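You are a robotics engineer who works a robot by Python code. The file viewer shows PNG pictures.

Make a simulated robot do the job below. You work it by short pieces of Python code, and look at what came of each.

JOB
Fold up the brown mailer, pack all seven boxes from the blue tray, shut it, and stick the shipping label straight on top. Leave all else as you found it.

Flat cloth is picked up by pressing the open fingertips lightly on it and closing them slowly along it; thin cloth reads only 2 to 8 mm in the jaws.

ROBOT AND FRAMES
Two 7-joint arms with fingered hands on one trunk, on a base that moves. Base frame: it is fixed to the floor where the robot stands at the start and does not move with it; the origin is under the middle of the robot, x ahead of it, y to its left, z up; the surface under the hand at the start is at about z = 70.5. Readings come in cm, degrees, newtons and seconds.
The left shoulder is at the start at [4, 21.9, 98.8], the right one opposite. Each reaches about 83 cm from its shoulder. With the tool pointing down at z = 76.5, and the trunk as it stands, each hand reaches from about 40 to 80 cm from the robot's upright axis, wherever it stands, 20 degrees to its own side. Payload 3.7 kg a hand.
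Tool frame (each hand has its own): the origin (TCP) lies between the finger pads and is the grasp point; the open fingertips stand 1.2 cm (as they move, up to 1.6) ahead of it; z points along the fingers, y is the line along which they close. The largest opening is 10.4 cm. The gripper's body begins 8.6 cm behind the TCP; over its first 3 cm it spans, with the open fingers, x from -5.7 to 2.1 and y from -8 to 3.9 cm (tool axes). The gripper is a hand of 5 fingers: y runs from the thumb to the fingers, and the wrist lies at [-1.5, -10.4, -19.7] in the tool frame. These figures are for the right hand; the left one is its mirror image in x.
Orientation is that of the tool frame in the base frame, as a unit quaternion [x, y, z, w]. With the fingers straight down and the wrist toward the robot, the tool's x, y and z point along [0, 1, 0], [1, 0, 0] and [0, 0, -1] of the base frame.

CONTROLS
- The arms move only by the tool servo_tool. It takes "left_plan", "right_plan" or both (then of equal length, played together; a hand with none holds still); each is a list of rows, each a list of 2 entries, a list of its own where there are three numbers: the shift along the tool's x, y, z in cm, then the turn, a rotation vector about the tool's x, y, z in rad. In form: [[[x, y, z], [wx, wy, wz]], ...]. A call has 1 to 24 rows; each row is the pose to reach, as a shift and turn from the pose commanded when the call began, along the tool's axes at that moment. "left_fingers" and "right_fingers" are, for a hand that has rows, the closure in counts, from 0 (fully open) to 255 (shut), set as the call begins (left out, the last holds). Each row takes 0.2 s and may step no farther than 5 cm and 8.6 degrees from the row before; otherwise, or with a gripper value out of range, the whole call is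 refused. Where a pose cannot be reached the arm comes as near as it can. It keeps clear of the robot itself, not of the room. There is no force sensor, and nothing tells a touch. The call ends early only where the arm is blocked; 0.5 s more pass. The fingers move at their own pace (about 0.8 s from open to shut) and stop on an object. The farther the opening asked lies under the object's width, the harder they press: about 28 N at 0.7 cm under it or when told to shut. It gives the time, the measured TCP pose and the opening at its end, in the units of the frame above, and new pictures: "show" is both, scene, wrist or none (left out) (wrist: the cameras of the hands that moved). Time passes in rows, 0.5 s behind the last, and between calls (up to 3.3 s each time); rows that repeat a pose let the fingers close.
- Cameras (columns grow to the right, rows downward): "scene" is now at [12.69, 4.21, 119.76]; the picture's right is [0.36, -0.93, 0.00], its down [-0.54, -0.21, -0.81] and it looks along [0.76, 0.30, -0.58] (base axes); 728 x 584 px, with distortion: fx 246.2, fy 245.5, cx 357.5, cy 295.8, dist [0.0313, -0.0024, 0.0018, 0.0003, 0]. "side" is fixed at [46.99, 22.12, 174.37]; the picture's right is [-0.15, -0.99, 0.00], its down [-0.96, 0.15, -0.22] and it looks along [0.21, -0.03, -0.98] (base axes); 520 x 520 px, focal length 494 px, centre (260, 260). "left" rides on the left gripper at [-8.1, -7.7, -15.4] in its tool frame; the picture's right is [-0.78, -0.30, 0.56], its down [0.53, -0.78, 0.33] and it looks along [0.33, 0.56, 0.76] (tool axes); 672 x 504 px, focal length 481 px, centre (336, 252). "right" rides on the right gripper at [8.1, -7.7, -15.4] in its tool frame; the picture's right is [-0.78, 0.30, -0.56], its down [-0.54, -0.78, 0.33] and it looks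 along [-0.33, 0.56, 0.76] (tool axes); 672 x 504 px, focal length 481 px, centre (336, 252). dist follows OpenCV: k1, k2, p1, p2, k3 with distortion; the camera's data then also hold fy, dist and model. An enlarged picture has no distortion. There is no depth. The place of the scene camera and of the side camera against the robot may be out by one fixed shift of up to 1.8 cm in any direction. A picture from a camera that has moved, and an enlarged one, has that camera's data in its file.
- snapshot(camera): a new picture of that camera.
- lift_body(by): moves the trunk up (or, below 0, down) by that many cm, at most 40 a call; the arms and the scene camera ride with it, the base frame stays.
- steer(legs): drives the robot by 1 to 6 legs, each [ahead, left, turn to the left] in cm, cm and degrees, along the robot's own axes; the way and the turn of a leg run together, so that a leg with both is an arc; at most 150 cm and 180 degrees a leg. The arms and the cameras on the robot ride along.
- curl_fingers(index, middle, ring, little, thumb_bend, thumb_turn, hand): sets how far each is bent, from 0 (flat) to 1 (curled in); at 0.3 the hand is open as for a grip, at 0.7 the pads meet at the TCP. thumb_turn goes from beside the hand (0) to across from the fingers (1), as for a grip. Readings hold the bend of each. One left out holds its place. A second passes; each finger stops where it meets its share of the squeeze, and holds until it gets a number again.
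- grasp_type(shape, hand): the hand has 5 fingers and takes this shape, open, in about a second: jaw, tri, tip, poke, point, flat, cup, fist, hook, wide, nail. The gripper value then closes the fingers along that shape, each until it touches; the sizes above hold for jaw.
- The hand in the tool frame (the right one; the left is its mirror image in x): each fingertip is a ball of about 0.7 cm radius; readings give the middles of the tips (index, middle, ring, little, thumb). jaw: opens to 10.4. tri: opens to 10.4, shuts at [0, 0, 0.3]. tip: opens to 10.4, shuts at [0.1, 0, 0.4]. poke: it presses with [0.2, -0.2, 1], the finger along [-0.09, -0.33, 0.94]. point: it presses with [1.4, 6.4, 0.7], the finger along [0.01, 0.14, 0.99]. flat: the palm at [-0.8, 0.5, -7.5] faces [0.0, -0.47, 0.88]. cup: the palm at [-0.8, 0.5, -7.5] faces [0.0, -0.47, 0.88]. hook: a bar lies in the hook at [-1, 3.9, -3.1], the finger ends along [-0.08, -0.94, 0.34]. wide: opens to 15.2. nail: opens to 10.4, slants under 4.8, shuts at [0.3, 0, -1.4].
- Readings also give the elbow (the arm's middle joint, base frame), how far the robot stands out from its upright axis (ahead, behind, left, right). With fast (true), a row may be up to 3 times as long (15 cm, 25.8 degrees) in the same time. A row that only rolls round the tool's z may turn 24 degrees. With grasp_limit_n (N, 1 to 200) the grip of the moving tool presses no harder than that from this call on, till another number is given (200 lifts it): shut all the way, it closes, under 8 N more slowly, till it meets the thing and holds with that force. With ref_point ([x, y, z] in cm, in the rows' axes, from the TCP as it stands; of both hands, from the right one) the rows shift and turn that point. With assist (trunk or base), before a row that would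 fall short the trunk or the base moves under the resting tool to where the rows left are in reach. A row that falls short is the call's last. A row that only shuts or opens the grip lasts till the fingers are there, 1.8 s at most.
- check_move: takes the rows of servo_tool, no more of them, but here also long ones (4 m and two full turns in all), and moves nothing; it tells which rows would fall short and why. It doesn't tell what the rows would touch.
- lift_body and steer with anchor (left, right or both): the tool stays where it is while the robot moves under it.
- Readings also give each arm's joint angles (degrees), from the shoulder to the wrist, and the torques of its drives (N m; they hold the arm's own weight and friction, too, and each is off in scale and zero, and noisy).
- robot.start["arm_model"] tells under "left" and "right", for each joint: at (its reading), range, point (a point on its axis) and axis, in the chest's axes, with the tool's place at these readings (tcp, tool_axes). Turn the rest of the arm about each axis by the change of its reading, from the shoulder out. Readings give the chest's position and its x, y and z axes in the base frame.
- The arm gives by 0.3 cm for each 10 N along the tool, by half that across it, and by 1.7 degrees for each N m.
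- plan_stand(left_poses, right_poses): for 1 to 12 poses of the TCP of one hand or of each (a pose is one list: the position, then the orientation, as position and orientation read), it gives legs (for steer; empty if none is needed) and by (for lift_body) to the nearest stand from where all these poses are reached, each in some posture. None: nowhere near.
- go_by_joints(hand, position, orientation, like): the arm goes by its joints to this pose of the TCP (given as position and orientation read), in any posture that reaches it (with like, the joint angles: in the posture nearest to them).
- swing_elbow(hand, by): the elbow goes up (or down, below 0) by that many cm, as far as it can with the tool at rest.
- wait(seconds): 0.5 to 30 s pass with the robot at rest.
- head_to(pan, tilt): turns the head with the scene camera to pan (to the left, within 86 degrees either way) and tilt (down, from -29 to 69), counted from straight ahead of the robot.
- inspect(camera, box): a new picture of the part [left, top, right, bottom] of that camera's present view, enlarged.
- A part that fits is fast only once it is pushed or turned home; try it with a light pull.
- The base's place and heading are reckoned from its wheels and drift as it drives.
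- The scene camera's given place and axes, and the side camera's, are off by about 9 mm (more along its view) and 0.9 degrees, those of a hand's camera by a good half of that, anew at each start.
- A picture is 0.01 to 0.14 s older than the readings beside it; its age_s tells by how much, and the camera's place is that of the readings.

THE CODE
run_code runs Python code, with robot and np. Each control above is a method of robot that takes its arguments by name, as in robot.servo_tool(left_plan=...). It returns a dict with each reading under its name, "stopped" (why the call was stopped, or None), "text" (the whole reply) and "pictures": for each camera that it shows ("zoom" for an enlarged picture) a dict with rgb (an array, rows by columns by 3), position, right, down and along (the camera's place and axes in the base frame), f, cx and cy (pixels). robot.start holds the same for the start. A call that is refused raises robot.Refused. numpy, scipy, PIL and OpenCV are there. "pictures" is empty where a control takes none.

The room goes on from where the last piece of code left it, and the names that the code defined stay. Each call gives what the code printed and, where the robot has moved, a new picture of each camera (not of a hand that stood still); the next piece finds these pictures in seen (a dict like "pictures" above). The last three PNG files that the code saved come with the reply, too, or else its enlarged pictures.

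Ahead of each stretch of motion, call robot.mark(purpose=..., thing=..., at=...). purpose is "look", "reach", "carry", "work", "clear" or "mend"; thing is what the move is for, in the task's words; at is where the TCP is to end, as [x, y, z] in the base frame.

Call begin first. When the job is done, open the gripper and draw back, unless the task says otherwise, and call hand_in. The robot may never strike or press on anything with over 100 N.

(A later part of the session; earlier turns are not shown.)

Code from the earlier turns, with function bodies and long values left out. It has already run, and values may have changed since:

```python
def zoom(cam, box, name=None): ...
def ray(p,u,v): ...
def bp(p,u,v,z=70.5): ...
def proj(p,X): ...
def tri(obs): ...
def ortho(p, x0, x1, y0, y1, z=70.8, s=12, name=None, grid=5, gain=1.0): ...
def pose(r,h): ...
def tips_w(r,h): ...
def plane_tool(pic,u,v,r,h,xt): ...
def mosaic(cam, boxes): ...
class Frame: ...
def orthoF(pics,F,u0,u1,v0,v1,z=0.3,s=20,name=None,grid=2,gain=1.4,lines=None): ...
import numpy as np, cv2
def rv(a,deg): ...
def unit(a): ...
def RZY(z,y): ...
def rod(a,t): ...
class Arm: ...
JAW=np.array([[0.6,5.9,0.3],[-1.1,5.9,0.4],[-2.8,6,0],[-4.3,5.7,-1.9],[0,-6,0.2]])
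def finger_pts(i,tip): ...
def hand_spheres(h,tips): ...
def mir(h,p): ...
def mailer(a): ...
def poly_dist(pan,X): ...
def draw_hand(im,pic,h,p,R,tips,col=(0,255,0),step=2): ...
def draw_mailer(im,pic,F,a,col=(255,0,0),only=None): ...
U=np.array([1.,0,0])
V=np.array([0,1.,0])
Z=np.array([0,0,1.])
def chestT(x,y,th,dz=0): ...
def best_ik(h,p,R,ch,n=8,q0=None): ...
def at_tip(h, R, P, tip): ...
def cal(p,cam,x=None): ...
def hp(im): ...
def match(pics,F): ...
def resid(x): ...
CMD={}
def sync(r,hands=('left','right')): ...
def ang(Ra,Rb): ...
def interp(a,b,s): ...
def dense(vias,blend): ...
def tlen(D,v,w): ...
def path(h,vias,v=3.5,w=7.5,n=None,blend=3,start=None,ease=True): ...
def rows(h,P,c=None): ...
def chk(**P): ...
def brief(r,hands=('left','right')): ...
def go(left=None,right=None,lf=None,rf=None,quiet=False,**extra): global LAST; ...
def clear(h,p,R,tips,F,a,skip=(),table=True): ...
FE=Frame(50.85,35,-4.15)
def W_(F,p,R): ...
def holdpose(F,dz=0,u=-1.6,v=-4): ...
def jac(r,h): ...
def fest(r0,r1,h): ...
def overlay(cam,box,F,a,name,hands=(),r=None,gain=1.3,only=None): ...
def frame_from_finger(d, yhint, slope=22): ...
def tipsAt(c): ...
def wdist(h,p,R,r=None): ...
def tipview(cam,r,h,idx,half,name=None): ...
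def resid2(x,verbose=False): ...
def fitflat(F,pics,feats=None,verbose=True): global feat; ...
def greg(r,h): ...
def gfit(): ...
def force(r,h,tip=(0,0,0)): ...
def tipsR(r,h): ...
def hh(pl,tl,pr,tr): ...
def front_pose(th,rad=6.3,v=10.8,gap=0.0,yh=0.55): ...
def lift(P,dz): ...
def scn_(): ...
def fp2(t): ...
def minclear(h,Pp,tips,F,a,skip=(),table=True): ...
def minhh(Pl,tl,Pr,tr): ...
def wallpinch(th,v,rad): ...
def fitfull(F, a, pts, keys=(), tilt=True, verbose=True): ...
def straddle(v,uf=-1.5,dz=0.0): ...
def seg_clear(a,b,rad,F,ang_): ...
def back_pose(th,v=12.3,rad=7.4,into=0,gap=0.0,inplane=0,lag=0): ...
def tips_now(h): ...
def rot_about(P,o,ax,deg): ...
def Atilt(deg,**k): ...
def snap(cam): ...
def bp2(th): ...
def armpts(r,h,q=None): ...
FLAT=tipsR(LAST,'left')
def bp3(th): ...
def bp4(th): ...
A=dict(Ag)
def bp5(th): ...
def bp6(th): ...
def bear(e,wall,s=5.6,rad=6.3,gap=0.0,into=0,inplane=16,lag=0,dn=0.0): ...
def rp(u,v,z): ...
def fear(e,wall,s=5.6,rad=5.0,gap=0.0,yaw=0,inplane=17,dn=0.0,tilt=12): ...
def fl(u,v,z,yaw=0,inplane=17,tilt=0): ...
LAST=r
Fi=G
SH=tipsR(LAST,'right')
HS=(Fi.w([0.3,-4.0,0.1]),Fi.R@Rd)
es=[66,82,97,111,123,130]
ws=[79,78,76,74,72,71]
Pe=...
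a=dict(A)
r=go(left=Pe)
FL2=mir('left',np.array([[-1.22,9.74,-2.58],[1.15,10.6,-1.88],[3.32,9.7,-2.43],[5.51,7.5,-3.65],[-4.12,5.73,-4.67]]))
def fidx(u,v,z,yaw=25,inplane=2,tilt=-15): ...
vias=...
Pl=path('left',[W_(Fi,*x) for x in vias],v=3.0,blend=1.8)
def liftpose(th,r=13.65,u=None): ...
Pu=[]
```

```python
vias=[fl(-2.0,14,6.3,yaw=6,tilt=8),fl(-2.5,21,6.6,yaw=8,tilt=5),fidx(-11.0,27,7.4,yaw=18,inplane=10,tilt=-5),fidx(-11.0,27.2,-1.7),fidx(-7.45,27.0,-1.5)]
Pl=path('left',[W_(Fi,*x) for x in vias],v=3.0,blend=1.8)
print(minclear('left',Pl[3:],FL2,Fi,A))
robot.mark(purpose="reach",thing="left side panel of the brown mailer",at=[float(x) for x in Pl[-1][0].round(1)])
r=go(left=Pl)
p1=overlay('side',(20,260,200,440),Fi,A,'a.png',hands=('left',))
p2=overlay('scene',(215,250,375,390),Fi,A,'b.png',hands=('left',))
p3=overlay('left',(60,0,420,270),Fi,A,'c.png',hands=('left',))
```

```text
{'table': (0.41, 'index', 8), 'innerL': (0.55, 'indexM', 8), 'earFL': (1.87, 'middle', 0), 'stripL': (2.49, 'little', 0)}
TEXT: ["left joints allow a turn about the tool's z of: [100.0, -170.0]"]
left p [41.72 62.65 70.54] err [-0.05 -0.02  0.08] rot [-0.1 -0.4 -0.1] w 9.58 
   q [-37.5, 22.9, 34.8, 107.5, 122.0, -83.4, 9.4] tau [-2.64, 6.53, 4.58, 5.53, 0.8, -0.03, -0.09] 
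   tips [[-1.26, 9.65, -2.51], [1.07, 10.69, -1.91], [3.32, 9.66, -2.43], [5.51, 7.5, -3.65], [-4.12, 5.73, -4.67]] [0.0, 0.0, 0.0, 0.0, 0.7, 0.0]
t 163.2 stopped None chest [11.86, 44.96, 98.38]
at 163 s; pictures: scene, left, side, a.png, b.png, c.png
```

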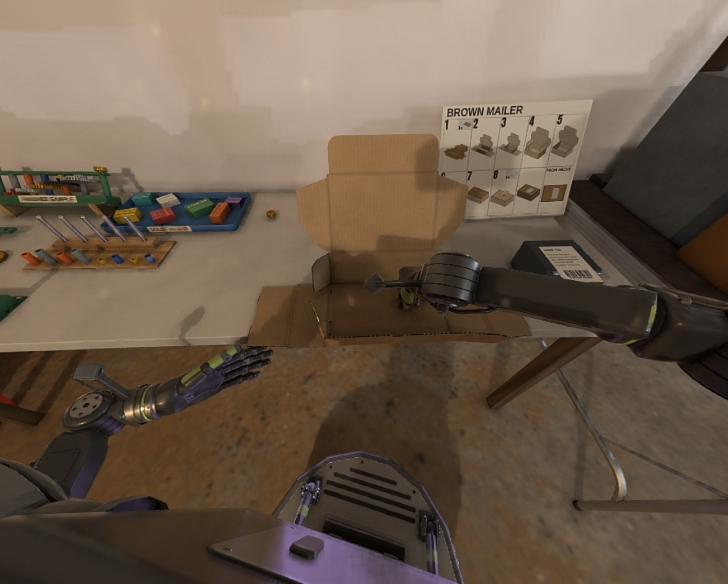

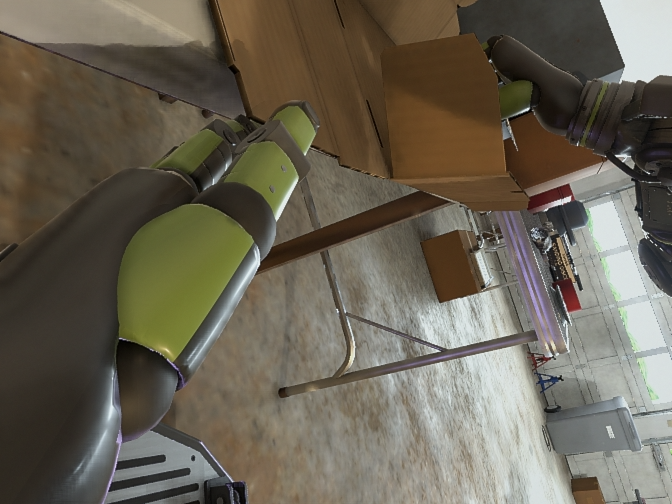

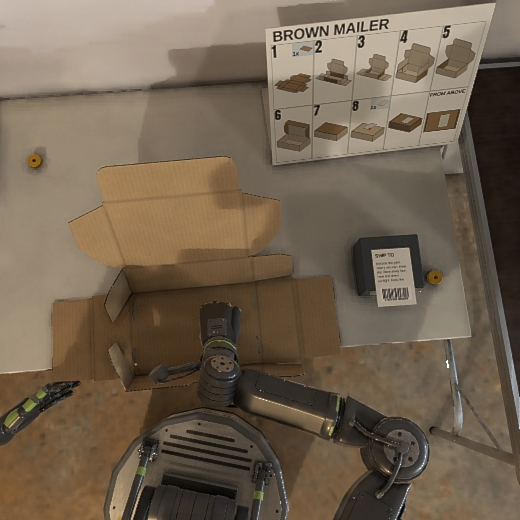

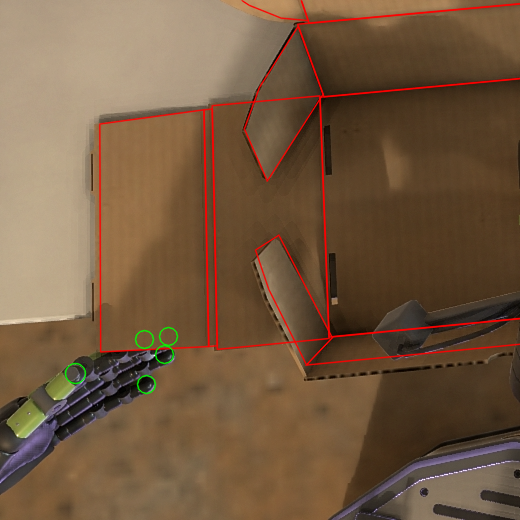

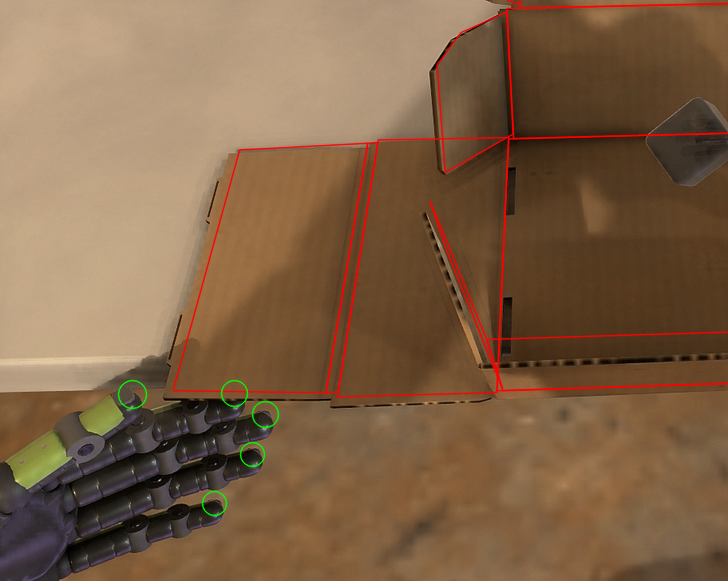

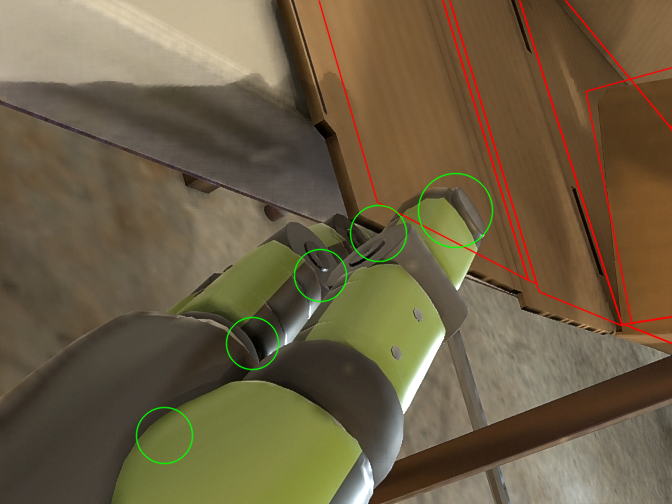

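```python
A.update(front=70)
Pu=[W_(Fi,*liftpose(th,u=np.interp(th,[0,14,26,40,70],[-7.2,-7.15,-6.5,-5.5,-4.3]))) for th in (0,7,15,24,34,44,54,64,73,80)]
print(minclear('left',Pu,FL2,Fi,A,skip=('innerL','stripL','sideL')))
robot.mark(purpose="work",thing="left side panel of the brown mailer",at=[float(x) for x in Pu[-1][0].round(1)])
r=go(left=Pu)
print(force(r,'right')[0],force(r,'left',FLAT[1])[0])
a=dict(A,sideL=78,rollL=8,earFL=80,earBL=80)
p1=overlay('side',(20,230,220,430),Fi,a,'a.png',hands=('left',))
p2=overlay('scene',(235,220,415,380),Fi,a,'b.png',hands=('left',))
```

```text
{'earFL': (0.1, 'ring', 9), 'table': (0.16, 'index', 0)}
TEXT: ["left joints allow a turn about the tool's z of: [130.0, -70.0]"]
left p [44.95 54.16 83.9 ] err [ 0.1  -0.05  0.24] rot [ 0.3 -0.  -0.2] w 0.0 
   q [-20.7, 35.4, 26.1, 122.9, 124.6, -74.4, 27.0] tau [3.43, 7.51, 4.23, 5.52, 0.89, 0.34, -0.15] 
   tips [[-1.24, 9.68, -2.51], [1.12, 10.33, -1.61], [3.32, 9.66, -2.43], [5.51, 7.5, -3.65], [-4.12, 5.73, -4.67]] [0.0, 0.01, 0.0, 0.0, 0.7, 0.0]
t 165.7 stopped None chest [11.91, 44.96, 98.38]
[-6.95 -3.22 31.12] [-0.1   1.84 -0.04]
at 166 s; pictures: scene, left, side, a.png, b.png
```

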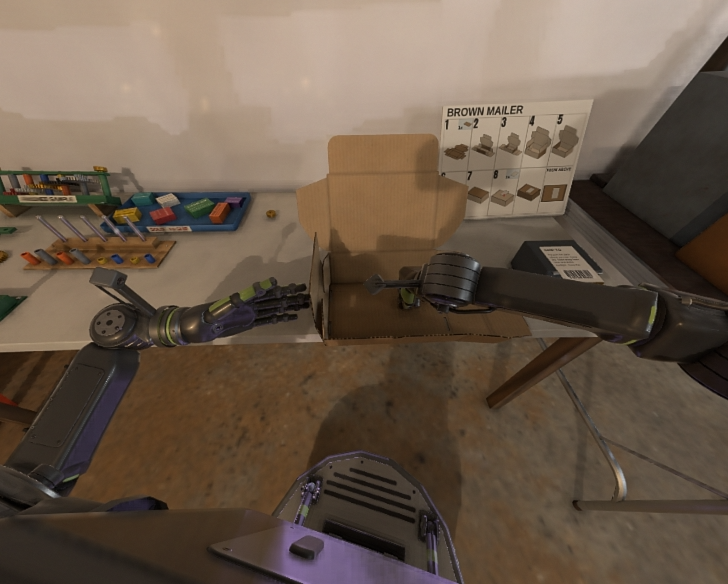

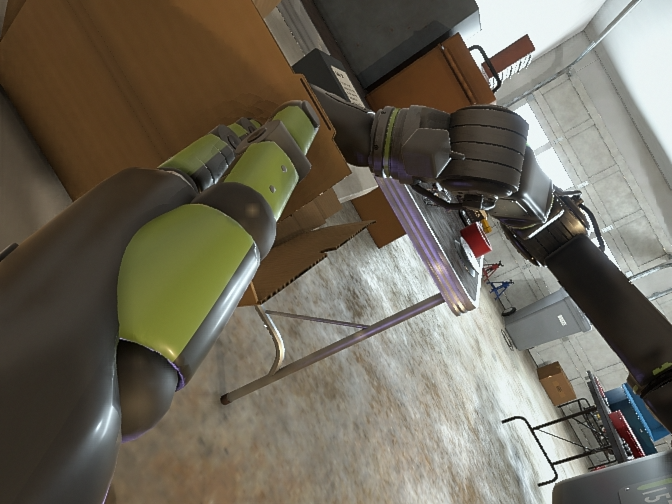

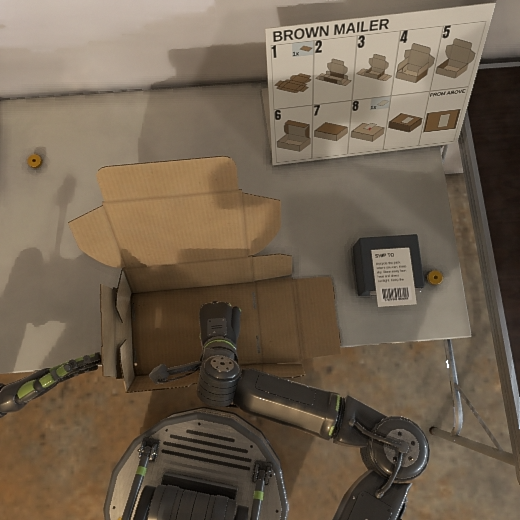

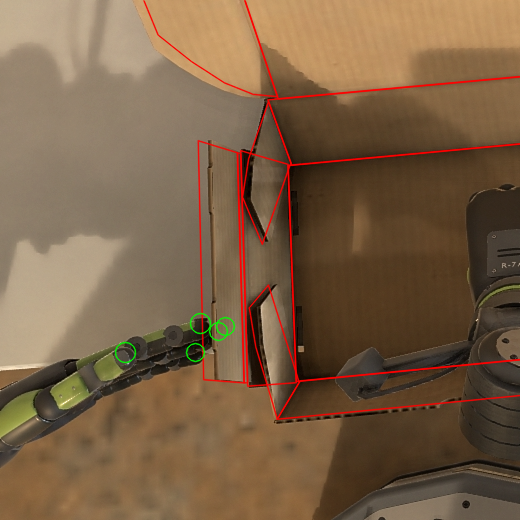

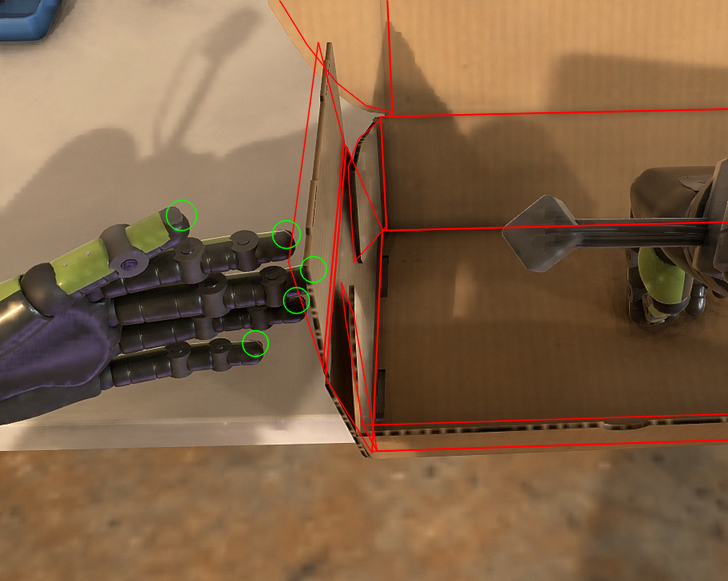

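```python
print(LAST['time'] if 'time' in LAST else '', Fi.l(CMD['left'][0]), Fi.l(CMD['right'][0]))
for c in (0,60,100,120,140,180,220,255): print(c, tipsAt(c).round(2).tolist())
def rollpose(vt,zt,phi,s,u=-0.8,sg=1):
    # thumb-tip centre at (u, sg*vt, zt); tool pitched phi toward the box; s = spacing of tip centres
    p=np.radians(phi); z=np.array([0,-sg*np.sin(p),-np.cos(p)]); y=np.array([0,-sg*np.cos(p),np.sin(p)])
    R=RZY(z,y); return np.array([u,sg*vt,zt])+R@np.array([0,s/2+0.2,-0.3]),R
T55=tipsAt(120)
a=dict(A,sideL=90,earFL=90,earBL=90)
def rho_for(P,tips,a,h='left',key='rollL',pan='innerL'):
    for rho in range(182,-1,-2):
        c=clear(h,*P,tips,Fi,dict(a,**{key:rho})).get(pan,(9,))[0]
        if c<0: return rho+2
    return None
s=T55[1,1]-T55[4,1]; print('s',s)
for vt,zt,phi in [(14.3,6.2,58),(14.3,5.9,47),(14.3,5.5,35),(14.3,5.0,25),(14.3,4.5,15),(14.3,4.1,7),(14.3,3.8,0)]:
    P=W_(Fi,*rollpose(vt,zt,phi,s)); rho=rho_for(P,T55,a)
    print(phi,rho,Fi.l(P[0]+P[1]@mir('left',T55[1])).round(1),clear('left',*P,T55,Fi,dict(a,rollL=rho)),round(wdist('left',*P),1),hh(P,T55,CMD['right'],SH))
```

```text
165.7 [-13.76  20.24  13.16] [ 0.3 -4.   0.1]
0 [[0.6, 5.9, 0.3], [-1.1, 5.9, 0.4], [-2.8, 6.0, 0.0], [-4.3, 5.7, -1.9], [0.0, -6.0, 0.2]]
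60 [[0.6, 4.68, 0.32], [-1.1, 4.68, 0.4], [-2.78, 4.78, 0.0], [-4.28, 4.59, -1.74], [0.0, -4.78, 0.22]]
100 [[0.6, 3.86, 0.34], [-1.1, 3.86, 0.4], [-2.76, 3.96, 0.0], [-4.26, 3.86, -1.63], [0.0, -3.96, 0.24]]
120 [[0.6, 3.45, 0.35], [-1.1, 3.45, 0.4], [-2.75, 3.55, 0.0], [-4.25, 3.49, -1.57], [0.0, -3.55, 0.25]]
140 [[0.6, 3.05, 0.35], [-1.1, 3.05, 0.4], [-2.75, 3.15, 0.0], [-4.25, 3.12, -1.52], [0.0, -3.15, 0.25]]
180 [[0.6, 2.23, 0.37], [-1.1, 2.23, 0.4], [-2.73, 2.33, 0.0], [-4.23, 2.38, -1.41], [0.0, -2.33, 0.27]]
220 [[0.6, 1.41, 0.39], [-1.1, 1.41, 0.4], [-2.71, 1.51, 0.0], [-4.21, 1.65, -1.3], [0.0, -1.51, 0.29]]
255 [[0.6, 0.7, 0.4], [-1.1, 0.7, 0.4], [-2.7, 0.8, 0.0], [-4.2, 1.0, -1.2], [0.0, -0.8, 0.3]]
s 7.0058823529411764
58 48 [ 0.3 10.4 12.2] {'innerL': (0.08, 'middle'), 'sideL': (0.09, 'thumb'), 'earFL': (0.95, 'thumb'), 'stripL': (1.08, 'thumb')} 41.1 (6.9, 'indexM', 'cam')
47 68 [ 0.3  9.3 11.1] {'sideL': (0.06, 'thumb'), 'innerL': (0.15, 'middle'), 'earFL': (0.86, 'thumb'), 'stripL': (1.34, 'thumb'), 'earBL': (2.35, 'thumb')} 39.6 (6.2, 'indexM', 'cam')
35 88 [0.3 8.4 9.5] {'sideL': (0.03, 'thumb'), 'innerL': (0.07, 'middle'), 'earFL': (0.74, 'thumb'), 'stripL': (1.53, 'thumb'), 'earBL': (2.18, 'thumb')} 38.4 (5.8, 'indexP', 'cam')
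25 106 [0.3 7.8 7.9] {'sideL': (0.01, 'thumb'), 'innerL': (0.14, 'middle'), 'earFL': (0.61, 'thumb'), 'stripL': (1.63, 'thumb'), 'earBL': (2.04, 'thumb')} 37.8 (5.7, 'indexP', 'cam')
15 120 [0.3 7.4 6.3] {'sideL': (-0.01, 'thumb'), 'innerL': (0.11, 'middle'), 'earFL': (0.49, 'thumb'), 'stripL': (1.25, 'thumbP'), 'earBL': (1.99, 'thumb')} 37.6 (5.7, 'indexP', 'cam')
7 130 [0.3 7.2 4.9] {'sideL': (-0.02, 'thumb'), 'innerL': (0.17, 'middle'), 'earFL': (0.41, 'thumb'), 'stripL': (0.77, 'thumbP'), 'earBL': (2.02, 'thumb')} 37.7 (5.2, 'palm', 'cam')
0 136 [0.3 7.1 3.7] {'sideL': (-0.03, 'thumb'), 'innerL': (0.07, 'middle'), 'stripL': (0.27, 'thumbP'), 'earFL': (0.36, 'thumb'), 'earBL': (2.04, 'thumb')} 38.0 (5.1, 'palm', 'cam')
at 166 s; pictures: none, as the robot has not moved
```

```python
pc=snap('scene')
print([bp(pc,*px,70.5).round(1) for px in [(175,241),(165,267),(22,268)]], bp(pc,150,245,76).round(1))
p0,R0=rollpose(32.5,7.2,60,7.0,u=-3.5)
pre=W_(Fi,p0,rv(Z,16)@R0)
mid=(CMD['left'][0]+Fi.R@np.array([0.5,5.0,0.3]),CMD['left'][1])
mid=(mid[0],interp(CMD['left'],pre,0.15)[1])
Pl=path('left',[mid,pre],v=3.0,w=8.3,blend=2)
a=dict(A,sideL=60,rollL=3,earFL=68,earBL=68)
for p,R in Pl: print(Fi.l(p+R@mir('left',FL2[1])).round(1),(p+R@mir('left',[-1.5,-10.4,-19.7])).round(0),clear('left',p,R,FL2,Fi,a),round(wdist('left',p,R),1))
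print(clear('left',*pre,JAW,Fi,a))
_=chk(left=Pl)
```

```text
[array([88.5, 90.5, 70.5]), array([77.1, 89. , 70.5]), array([ 80.1, 123.6,  70.5])] [79.5 90.3 76. ]
[-3.9 17.  11.7] [49. 77. 83.] {'innerL': (-0.97, 'middleM'), 'stripL': (1.29, 'ring'), 'earFL': (1.5, 'ring'), 'sideL': (1.87, 'ring')} 33.4
[-3.5 19.4 12.9] [49. 80. 84.] {'innerL': (-0.83, 'middle')} 34.1
[-2.9 21.2 14.1] [50. 81. 84.] {'innerL': (-0.58, 'middle')} 34.8
[-2.1 22.  15.1] [50. 82. 84.] {'innerL': (0.47, 'middle')} 35.3
[-1.4 22.7 16.1] [50. 82. 84.] {'innerL': (1.65, 'middle')} 35.8
[-1.  23.4 17. ] [51. 83. 84.] {} 36.3
[-0.6 24.1 17.9] [51. 83. 84.] {} 36.8
[-0.5 24.7 18.6] [51. 84. 84.] {} 37.2
[-0.4 25.4 19.3] [51. 84. 84.] {} 37.8
[-0.5 25.9 19.9] [52. 85. 84.] {} 38.3
[-0.7 26.5 20.3] [52. 85. 83.] {} 38.9
[-0.9 27.  20.6] [52. 86. 83.] {} 39.5
[-1.2 27.5 20.7] [52. 86. 82.] {} 40.1
[-1.4 27.7 20.7] [53. 86. 82.] {} 40.5
{}
every row is in reach
left fingertips at the last pose, as now bent (base frame): [[55.1, 61.3, 90.8], [57.6, 60.7, 90.9], [59.5, 62.2, 90.8], [61.2, 64.7, 89.5], [51.4, 64.5, 88.4]]
at 166 s; pictures: scene, side
```

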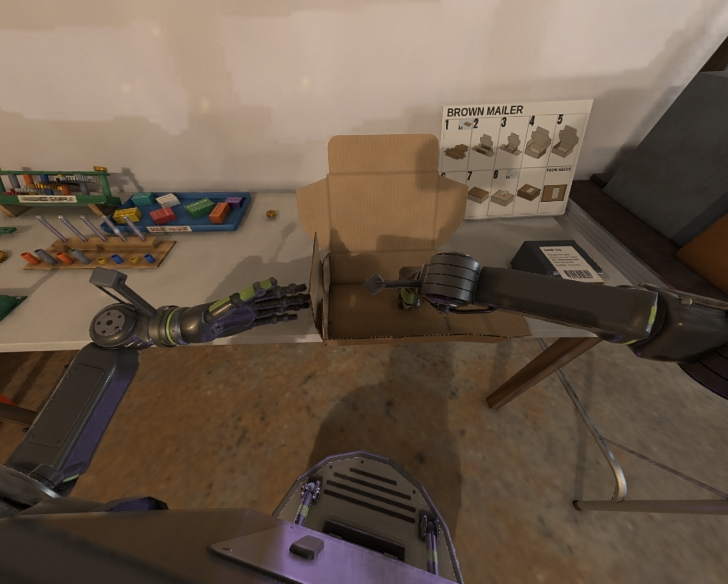

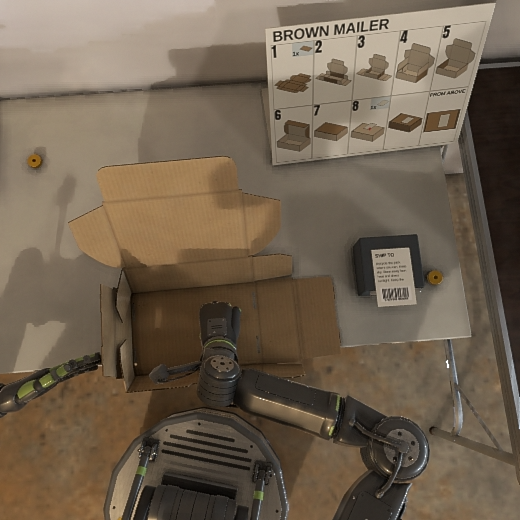

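```python
mid=(CMD['left'][0]+Fi.R@np.array([0.3,7.0,0.0]),interp(CMD['left'],pre,0.15)[1])
Pl=path('left',[mid,pre],v=3.0,w=8.4,blend=2)
print(len(Pl),[clear('left',p,R,FL2,Fi,a).get('innerL') for p,R in Pl[:6]])
robot.mark(purpose="reach",thing="left inner wall of the brown mailer",at=[float(x) for x in Pl[-1][0].round(1)])
r=go(left=Pl,quiet=True)
r=robot.grasp_type(shape='jaw',hand='left'); LAST=r; brief(r)
p1=overlay('side',(20,230,220,430),Fi,a,'a.png',hands=('left',))
p2=overlay('scene',(215,200,415,380),Fi,a,'b.png',hands=('left',))
```

```text
14 [(-0.97, 'indexM'), (-0.79, 'middle'), (0.88, 'middle'), (1.71, 'middle'), (2.49, 'middle'), None]
TEXT: ["left joints allow a turn about the tool's z of: [130.0, -220.0]"]
left p [55.73 64.17 81.08] err [-0.05 -0.02  0.03] rot [ 0.  -0.1 -0.1] w 9.78 
   q [-2.3, 21.7, 47.7, 105.4, 118.5, -93.8, -60.3] tau [6.83, 10.25, 2.31, 4.9, 0.72, 0.62, 0.03] 
   tips [[-0.64, 6.0, 0.21], [1.1, 6.07, 0.37], [2.81, 6.79, -0.33], [4.52, 6.02, -2.1], [-0.98, -5.25, 0.43]] [0.3, 0.29, 0.24, 0.25, 0.32, 0.9]
right p [57.45 29.15 71.8 ] err [0.15 0.04 1.2 ] rot [ 0.2 -1.2 -0.1] w 0.0 
   q [79.5, 23.9, -91.5, 107.9, -137.3, 74.5, -105.7] tau [2.46, -2.06, -0.66, -2.12, 1.35, 0.21, -0.03] 
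   tips [[0.58, -0.02, 0.3], [-1.11, 0.11, 0.32], [-2.7, 0.34, 0.01], [-4.24, 0.64, -1.23], [-0.22, 0.03, 0.0]] [0.71, 0.72, 0.71, 0.71, 0.75, 1.0]
t 169.9 stopped None chest [11.93, 44.95, 98.38]
at 170 s; pictures: scene, left, side, a.png, b.png
```

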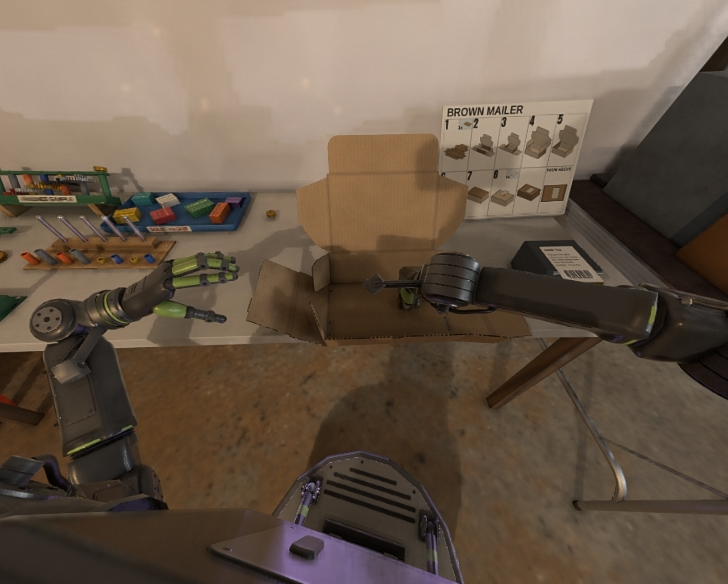

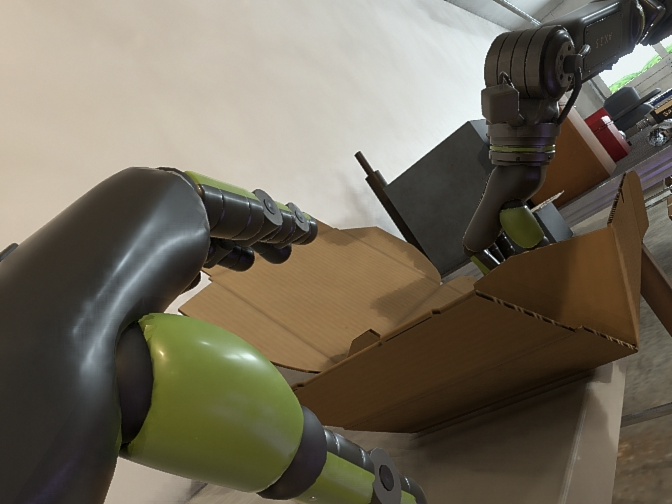

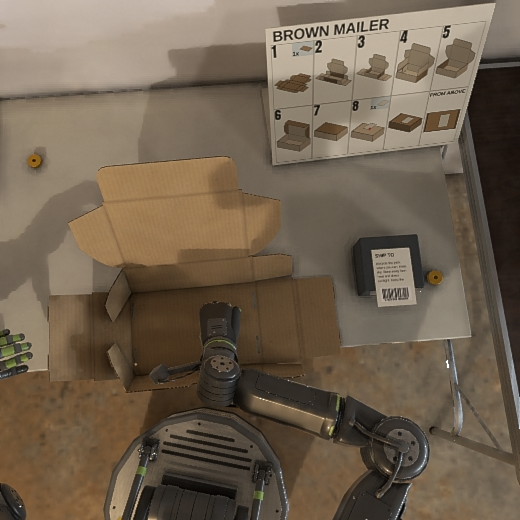

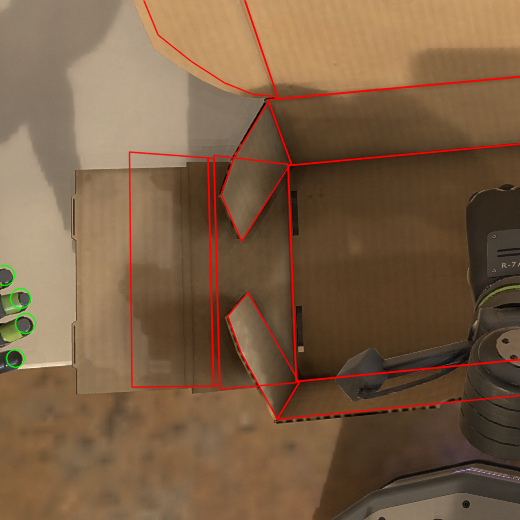

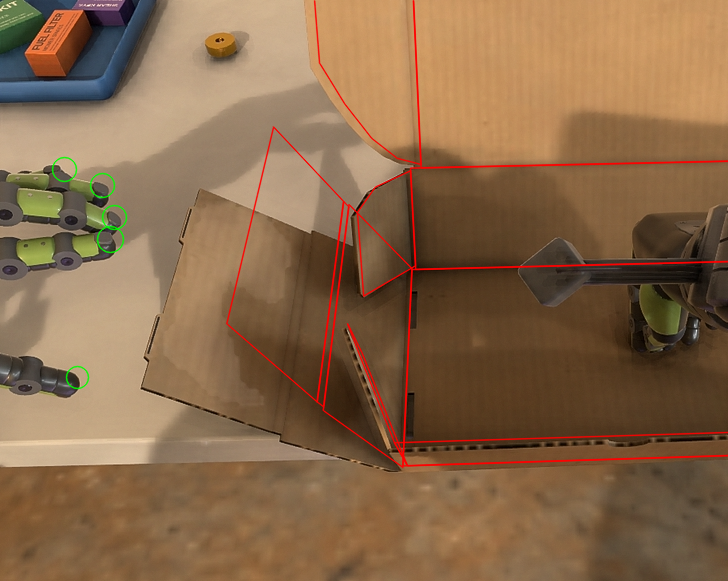

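```python
pts=[(p1,'innerL',(8.15,29.45),(76,170)),(p1,'innerL',(-8.15,29.45),(77,394)),(p1,'sideL',(8.75,21.25),(187,162)),(p1,'sideL',(-8.75,21.25),(192,393)),(p1,'base',(6.4,12.72),(294,191)),(p1,'base',(-6.4,12.72),(301,352)),
(p2,'innerL',(8.15,29.45),(201,189)),(p2,'innerL',(-8.15,29.45),(142,388)),(p2,'sideL',(8.75,21.25),(313,232)),(p2,'sideL',(-8.75,21.25),(280,441))]
G,b=fitfull(Fi,dict(A,sideL=38,rollL=2),pts,keys=('sideL','rollL'),tilt=False)
A.update(sideL=float(b['sideL']),rollL=float(b['rollL']))
def fpose(vf,zf,phi,s=7.0,u=-0.8,yaw=0,sg=1):
    p=np.radians(phi); z=np.array([0,-sg*np.sin(p),-np.cos(p)]); y=np.array([0,-sg*np.cos(p),np.sin(p)])
    R=rv(Z,sg*yaw)@RZY(z,y); return np.array([u,sg*vf,zf])-R@np.array([0,s/2-0.2,0.4]),R
vias=[fpose(28.5,8.3,54,u=-1.5,yaw=10),fpose(24.6,8.6,54,u=-1.2,yaw=7),fpose(20.5,11.6,56,yaw=3),fpose(15.5,13.0,58),rollpose(14.3,6.2,58,7.0)]
Pl=path('left',[W_(Fi,*x) for x in vias],v=2.2,blend=1.5)
def side_for(P,tips,h='left',L='L'):
    for sd in np.arange(92,20,-1.):
        a=dict(A,**{'side'+L:sd,'roll'+L:2+0.15*max(sd-38,0)}); c=clear(h,*P,tips,Fi,a); m=min([c.get(k+L,(9,'')) for k in('inner','strip','side')])
        if m[0]<0: return sd+1,m[1]
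    return None
for P in Pl:
    print(Fi.l(P[0]+P[1]@mir('left',T55[1])).round(1),side_for(P,T55),clear('left',*P,T55,Fi,A).get('table'),round(wdist('left',*P),1))
_=chk(left=Pl)
```

```text
{'x': 57.28, 'y': 33.3, 'th': -3.65, 'sideL': 31.43, 'rollL': 4.22} res [0.06 0.04 0.18 0.07 0.07 0.04 0.16 0.1  0.04 0.26]
[-1.6 29.1 12.3] None None 41.2
[-1.1 28.9 10.6] None None 42.5
[-0.5 28.2  8.8] None (2.48, 'thumb') 43.9
[-0.2 26.2  8.6] (np.float64(39.0), 'middle') (2.33, 'thumb') 43.7
[-0.1 24.2  9.1] (np.float64(47.0), 'middleM') None 43.3
[ 0.1 22.6 10.2] (np.float64(53.0), 'middleM') None 42.9
[ 0.2 20.9 11.4] (np.float64(60.0), 'middleM') None 42.5
[ 0.3 19.  12.1] (np.float64(67.0), 'index') None 42.2
[ 0.3 17.1 12.7] (np.float64(75.0), 'middle') None 41.9
[ 0.3 15.1 13. ] (np.float64(83.0), 'middle') None 41.7
[ 0.3 13.1 12.7] (np.float64(92.0), 'middle') None 41.4
[ 0.3 11.4 12.4] (np.float64(93.0), 'index') None 41.2
[ 0.3 10.4 12.2] (np.float64(93.0), 'indexM') None 41.1
every row is in reach
left fingertips at the last pose, as now bent (base frame): [[56.4, 42.4, 84.9], [58.1, 42.2, 85.0], [59.8, 42.3, 85.5], [61.5, 44.1, 86.0], [56.9, 48.5, 75.1]]
at 170 s; pictures: scene, side
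```

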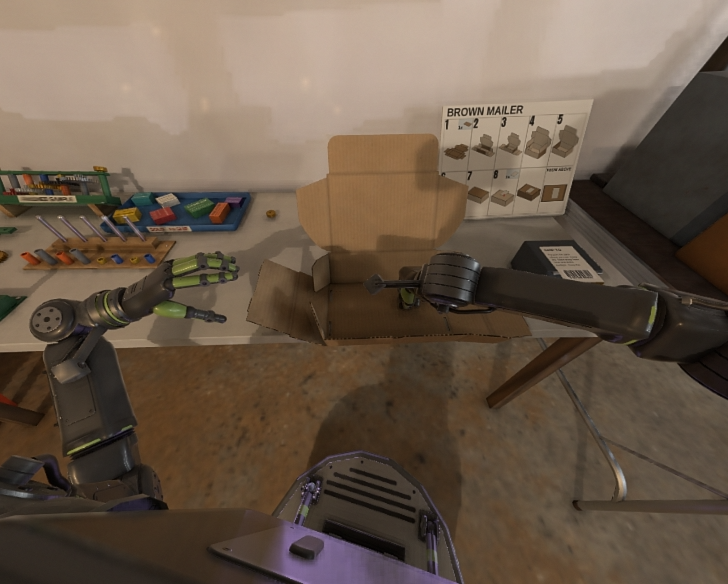

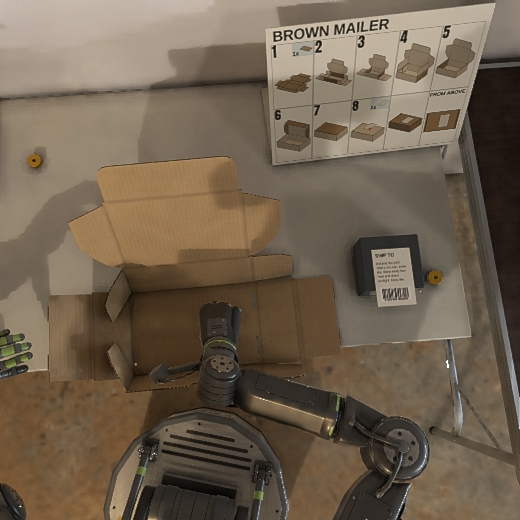

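```python
Fi=Frame(57.27,33.22,-3.7)
Pa=path('left',[W_(Fi,*fpose(29.3,7.5,51,u=-1.5,yaw=10))],n=5)
vias=[fpose(25.2,7.8,52,u=-1.2,yaw=7),fpose(20.8,11.3,56,yaw=3),fpose(15.5,13.0,58),rollpose(14.3,6.2,58,7.0)]
Pl=Pa+path('left',[W_(Fi,*x) for x in vias],v=2.2,blend=1.5,start=Pa[-1])
for P in Pl:
    print(Fi.l(P[0]+P[1]@mir('left',T55[1])).round(1),side_for(P,T55),clear('left',*P,T55,Fi,A).get('table'))
robot.mark(purpose="work",thing="left side wall of the brown mailer",at=[float(x) for x in Pl[-1][0].round(1)])
r=go(left=Pl,lf=120,grasp_limit_n=200)
print(force(r,'right')[0],force(r,'left')[0]); print(Fi.l(tips_w(r,'left')).round(2))
a=dict(A,sideL=90,rollL=48,earFL=92,earBL=92)
p1=overlay('side',(50,240,220,410),Fi,a,'a.png',hands=('left',))
p2=overlay('scene',(255,220,415,370),Fi,a,'b.png',hands=('left',))
```

```text
[-1.7 29.2 12.6] None None
[-1.3 29.2 11.3] None None
[-0.9 29.3  9.7] None None
[-0.6 29.4  8.4] None (2.25, 'thumb')
[-0.4 29.4  7.6] None (1.57, 'thumb')
[-0.3 28.3  7.7] (np.float64(29.0), 'index') (1.63, 'thumb')
[-0.2 26.6  7.8] (np.float64(37.0), 'middle') (1.73, 'thumb')
[-0.  24.6  8.5] (np.float64(45.0), 'middleM') (2.32, 'thumb')
[ 0.1 22.9  9.8] (np.float64(51.0), 'middleM') None
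[ 0.2 21.2 11. ] (np.float64(58.0), 'middleM') None
[ 0.3 19.3 11.9] (np.float64(65.0), 'middleM') None
[ 0.3 17.3 12.5] (np.float64(74.0), 'middle') None
[ 0.3 15.3 13. ] (np.float64(82.0), 'middle') None
[ 0.3 13.2 12.7] (np.float64(91.0), 'middle') None
[ 0.3 11.5 12.4] (np.float64(93.0), 'middle') None
[ 0.3 10.4 12.2] (np.float64(93.0), 'indexM') None
TEXT: ["left joints allow a turn about the tool's z of: [140.0, -190.0]"]
left p [57.28 45.9  80.2 ] err [-0.    0.06  0.2 ] rot [-0.1 -0.1 -0. ] w 5.49 
   q [12.0, 14.4, 18.5, 103.9, 105.2, -87.4, -60.5] tau [12.81, 3.26, 0.33, 5.9, 0.58, 0.72, -0.01] 
   tips [[-0.66, 3.5, 0.4], [1.11, 3.36, 0.32], [2.86, 3.47, 0.02], [4.35, 3.8, -1.26], [-0.06, -3.61, 0.29]] [0.49, 0.5, 0.49, 0.49, 0.49, 1.0]
t 173.6 stopped None chest [12.02, 44.91, 98.37]
[-5.86 -1.9  29.64] [-1.07  5.92  0.35]
[[-1.48 10.46 12.46]
 [ 0.3  10.6  12.38]
 [ 2.04 10.8  12.64]
 [ 3.53 11.71 13.6 ]
 [-0.86 14.32  6.48]]
at 174 s; pictures: scene, left, side, a.png, b.png
```

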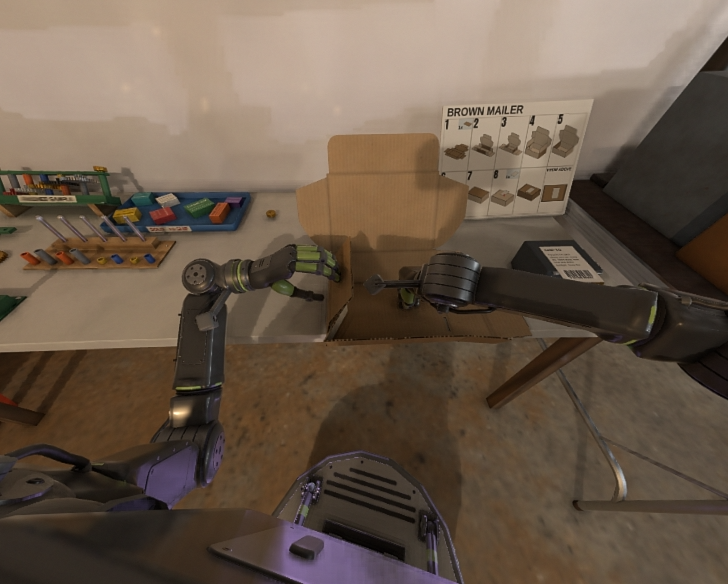

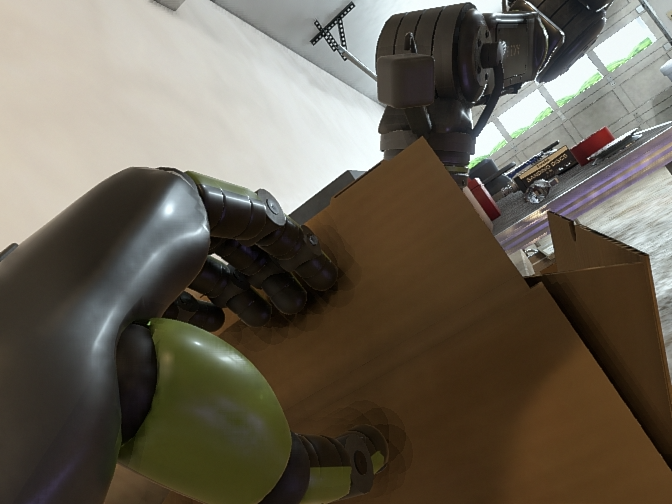

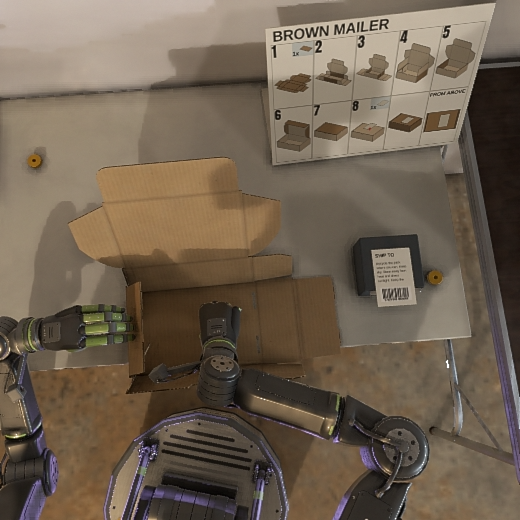

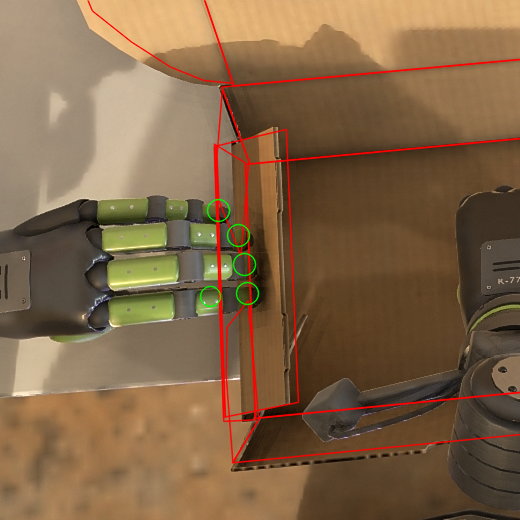

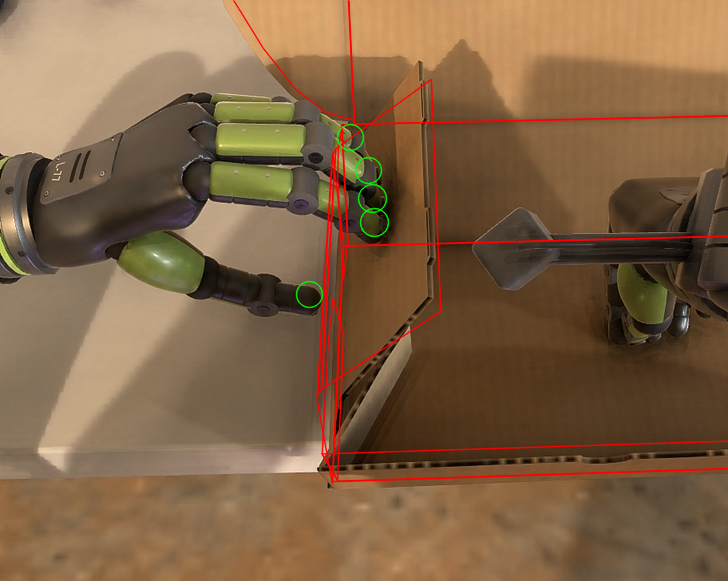

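```python
seq=[(14.3,6.1,52),(14.3,5.9,46),(14.3,5.7,40),(14.3,5.4,34),(14.3,5.1,28)]
Pl=[W_(Fi,*rollpose(*x,7.0)) for x in seq]
robot.mark(purpose="work",thing="left inner wall of the brown mailer",at=[float(x) for x in Pl[-1][0].round(1)])
r=go(left=Pl)
print(force(r,'right')[0],force(r,'left')[0]); print(Fi.l(tips_w(r,'left')).round(2))
a=dict(A,sideL=90,rollL=98,earFL=92,earBL=92,front=85,back=85)
p1=overlay('side',(50,240,220,410),Fi,a,'a.png',hands=('left',))
p2=overlay('scene',(270,220,430,370),None,a,'b.png',hands=('left',))
```

```text
TEXT: ["left joints allow a turn about the tool's z of: [160.0, -100.0]"]
left p [57.24 44.5  78.56] err [0.05 0.08 0.96] rot [-1.3 -0.4  0.1] w 5.8 
   q [20.7, 24.9, 3.8, 111.9, 86.3, -89.5, -43.1] tau [6.05, 5.06, -0.68, 1.55, -0.96, -1.4, -0.12] 
   tips [[-0.63, 3.51, 0.36], [1.14, 3.95, 0.41], [2.86, 3.47, 0.02], [4.35, 3.8, -1.26], [-0.06, -3.61, 0.29]] [0.48, 0.45, 0.49, 0.49, 0.49, 1.0]
t 175.1 stopped None chest [11.87, 44.97, 98.43]
[-4.47 -1.6  29.88] [ 1.51  2.43 15.75]
[[-1.39  8.02  9.46]
 [ 0.38  7.61  9.65]
 [ 2.1   8.23  9.76]
 [ 3.58  8.57 11.05]
 [-0.81 14.26  6.04]]
at 175 s; pictures: scene, left, side, a.png, b.png
```

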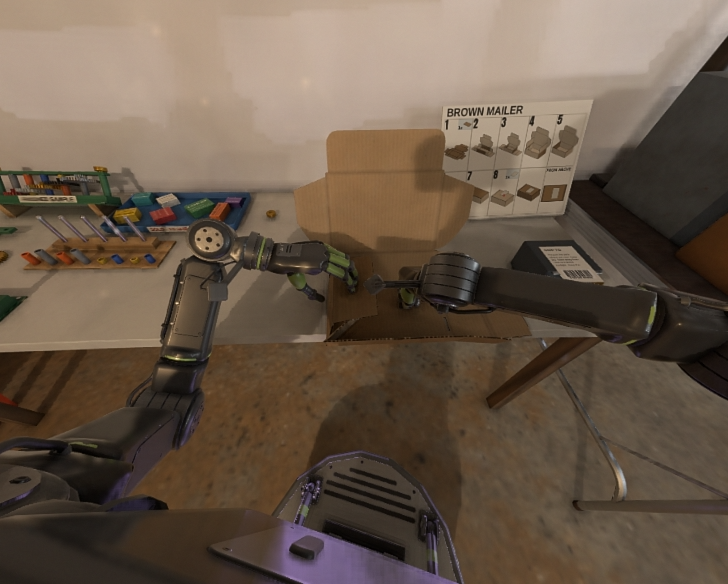

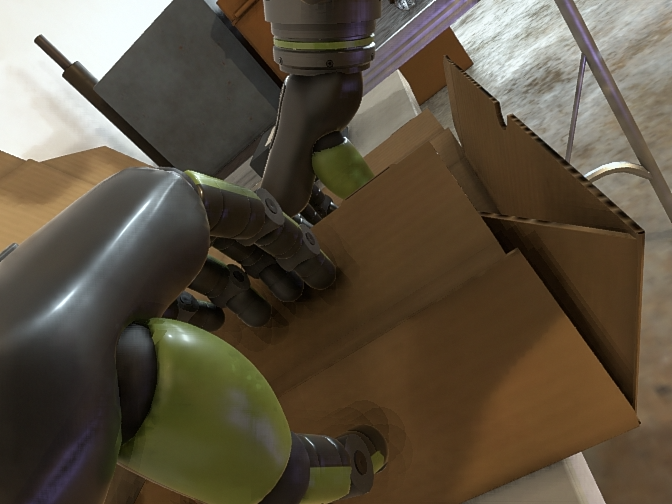

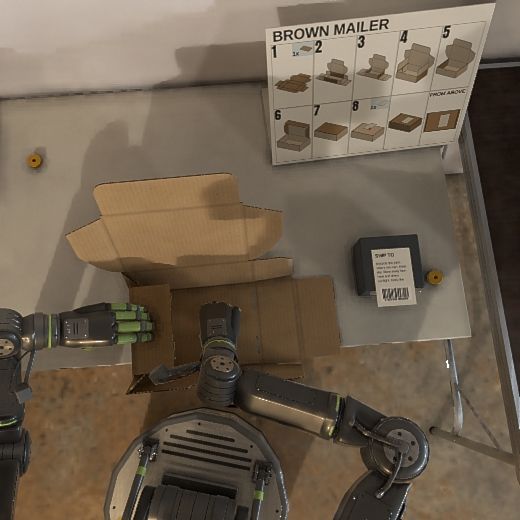

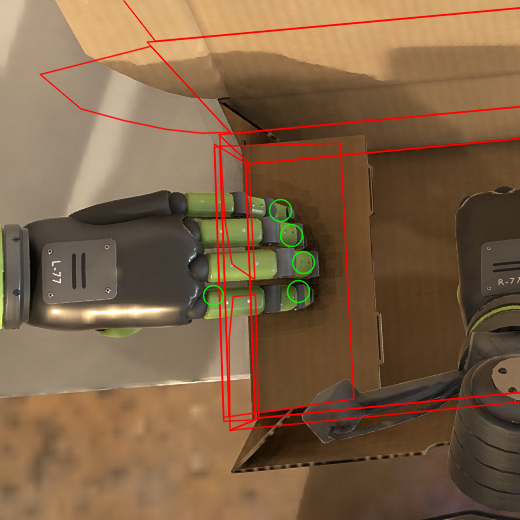

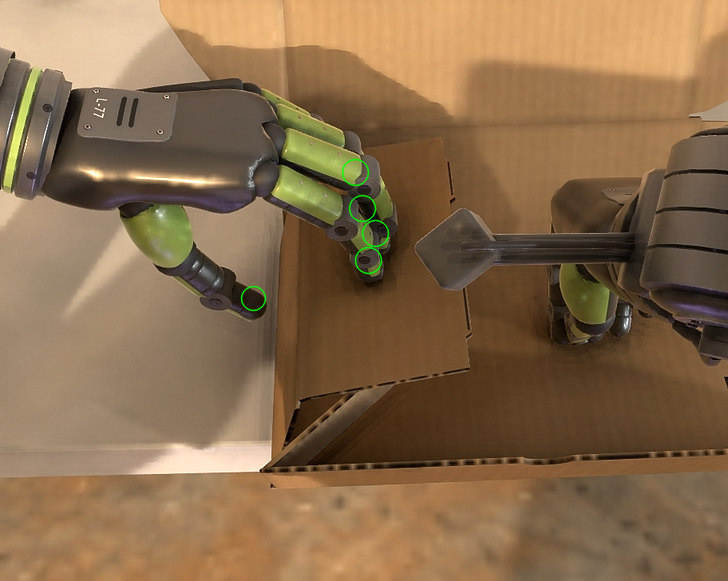

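```python
p1=cal(zoom('side',(95,255,235,395),'a.png'),'side')
p2=cal(zoom('scene',(310,235,430,355),'b.png'),'scene')
p3=cal(zoom('left',(336,100,672,440),'c.png'),'left')
```

```text
at 175 s; pictures: a.png, b.png, c.png
```

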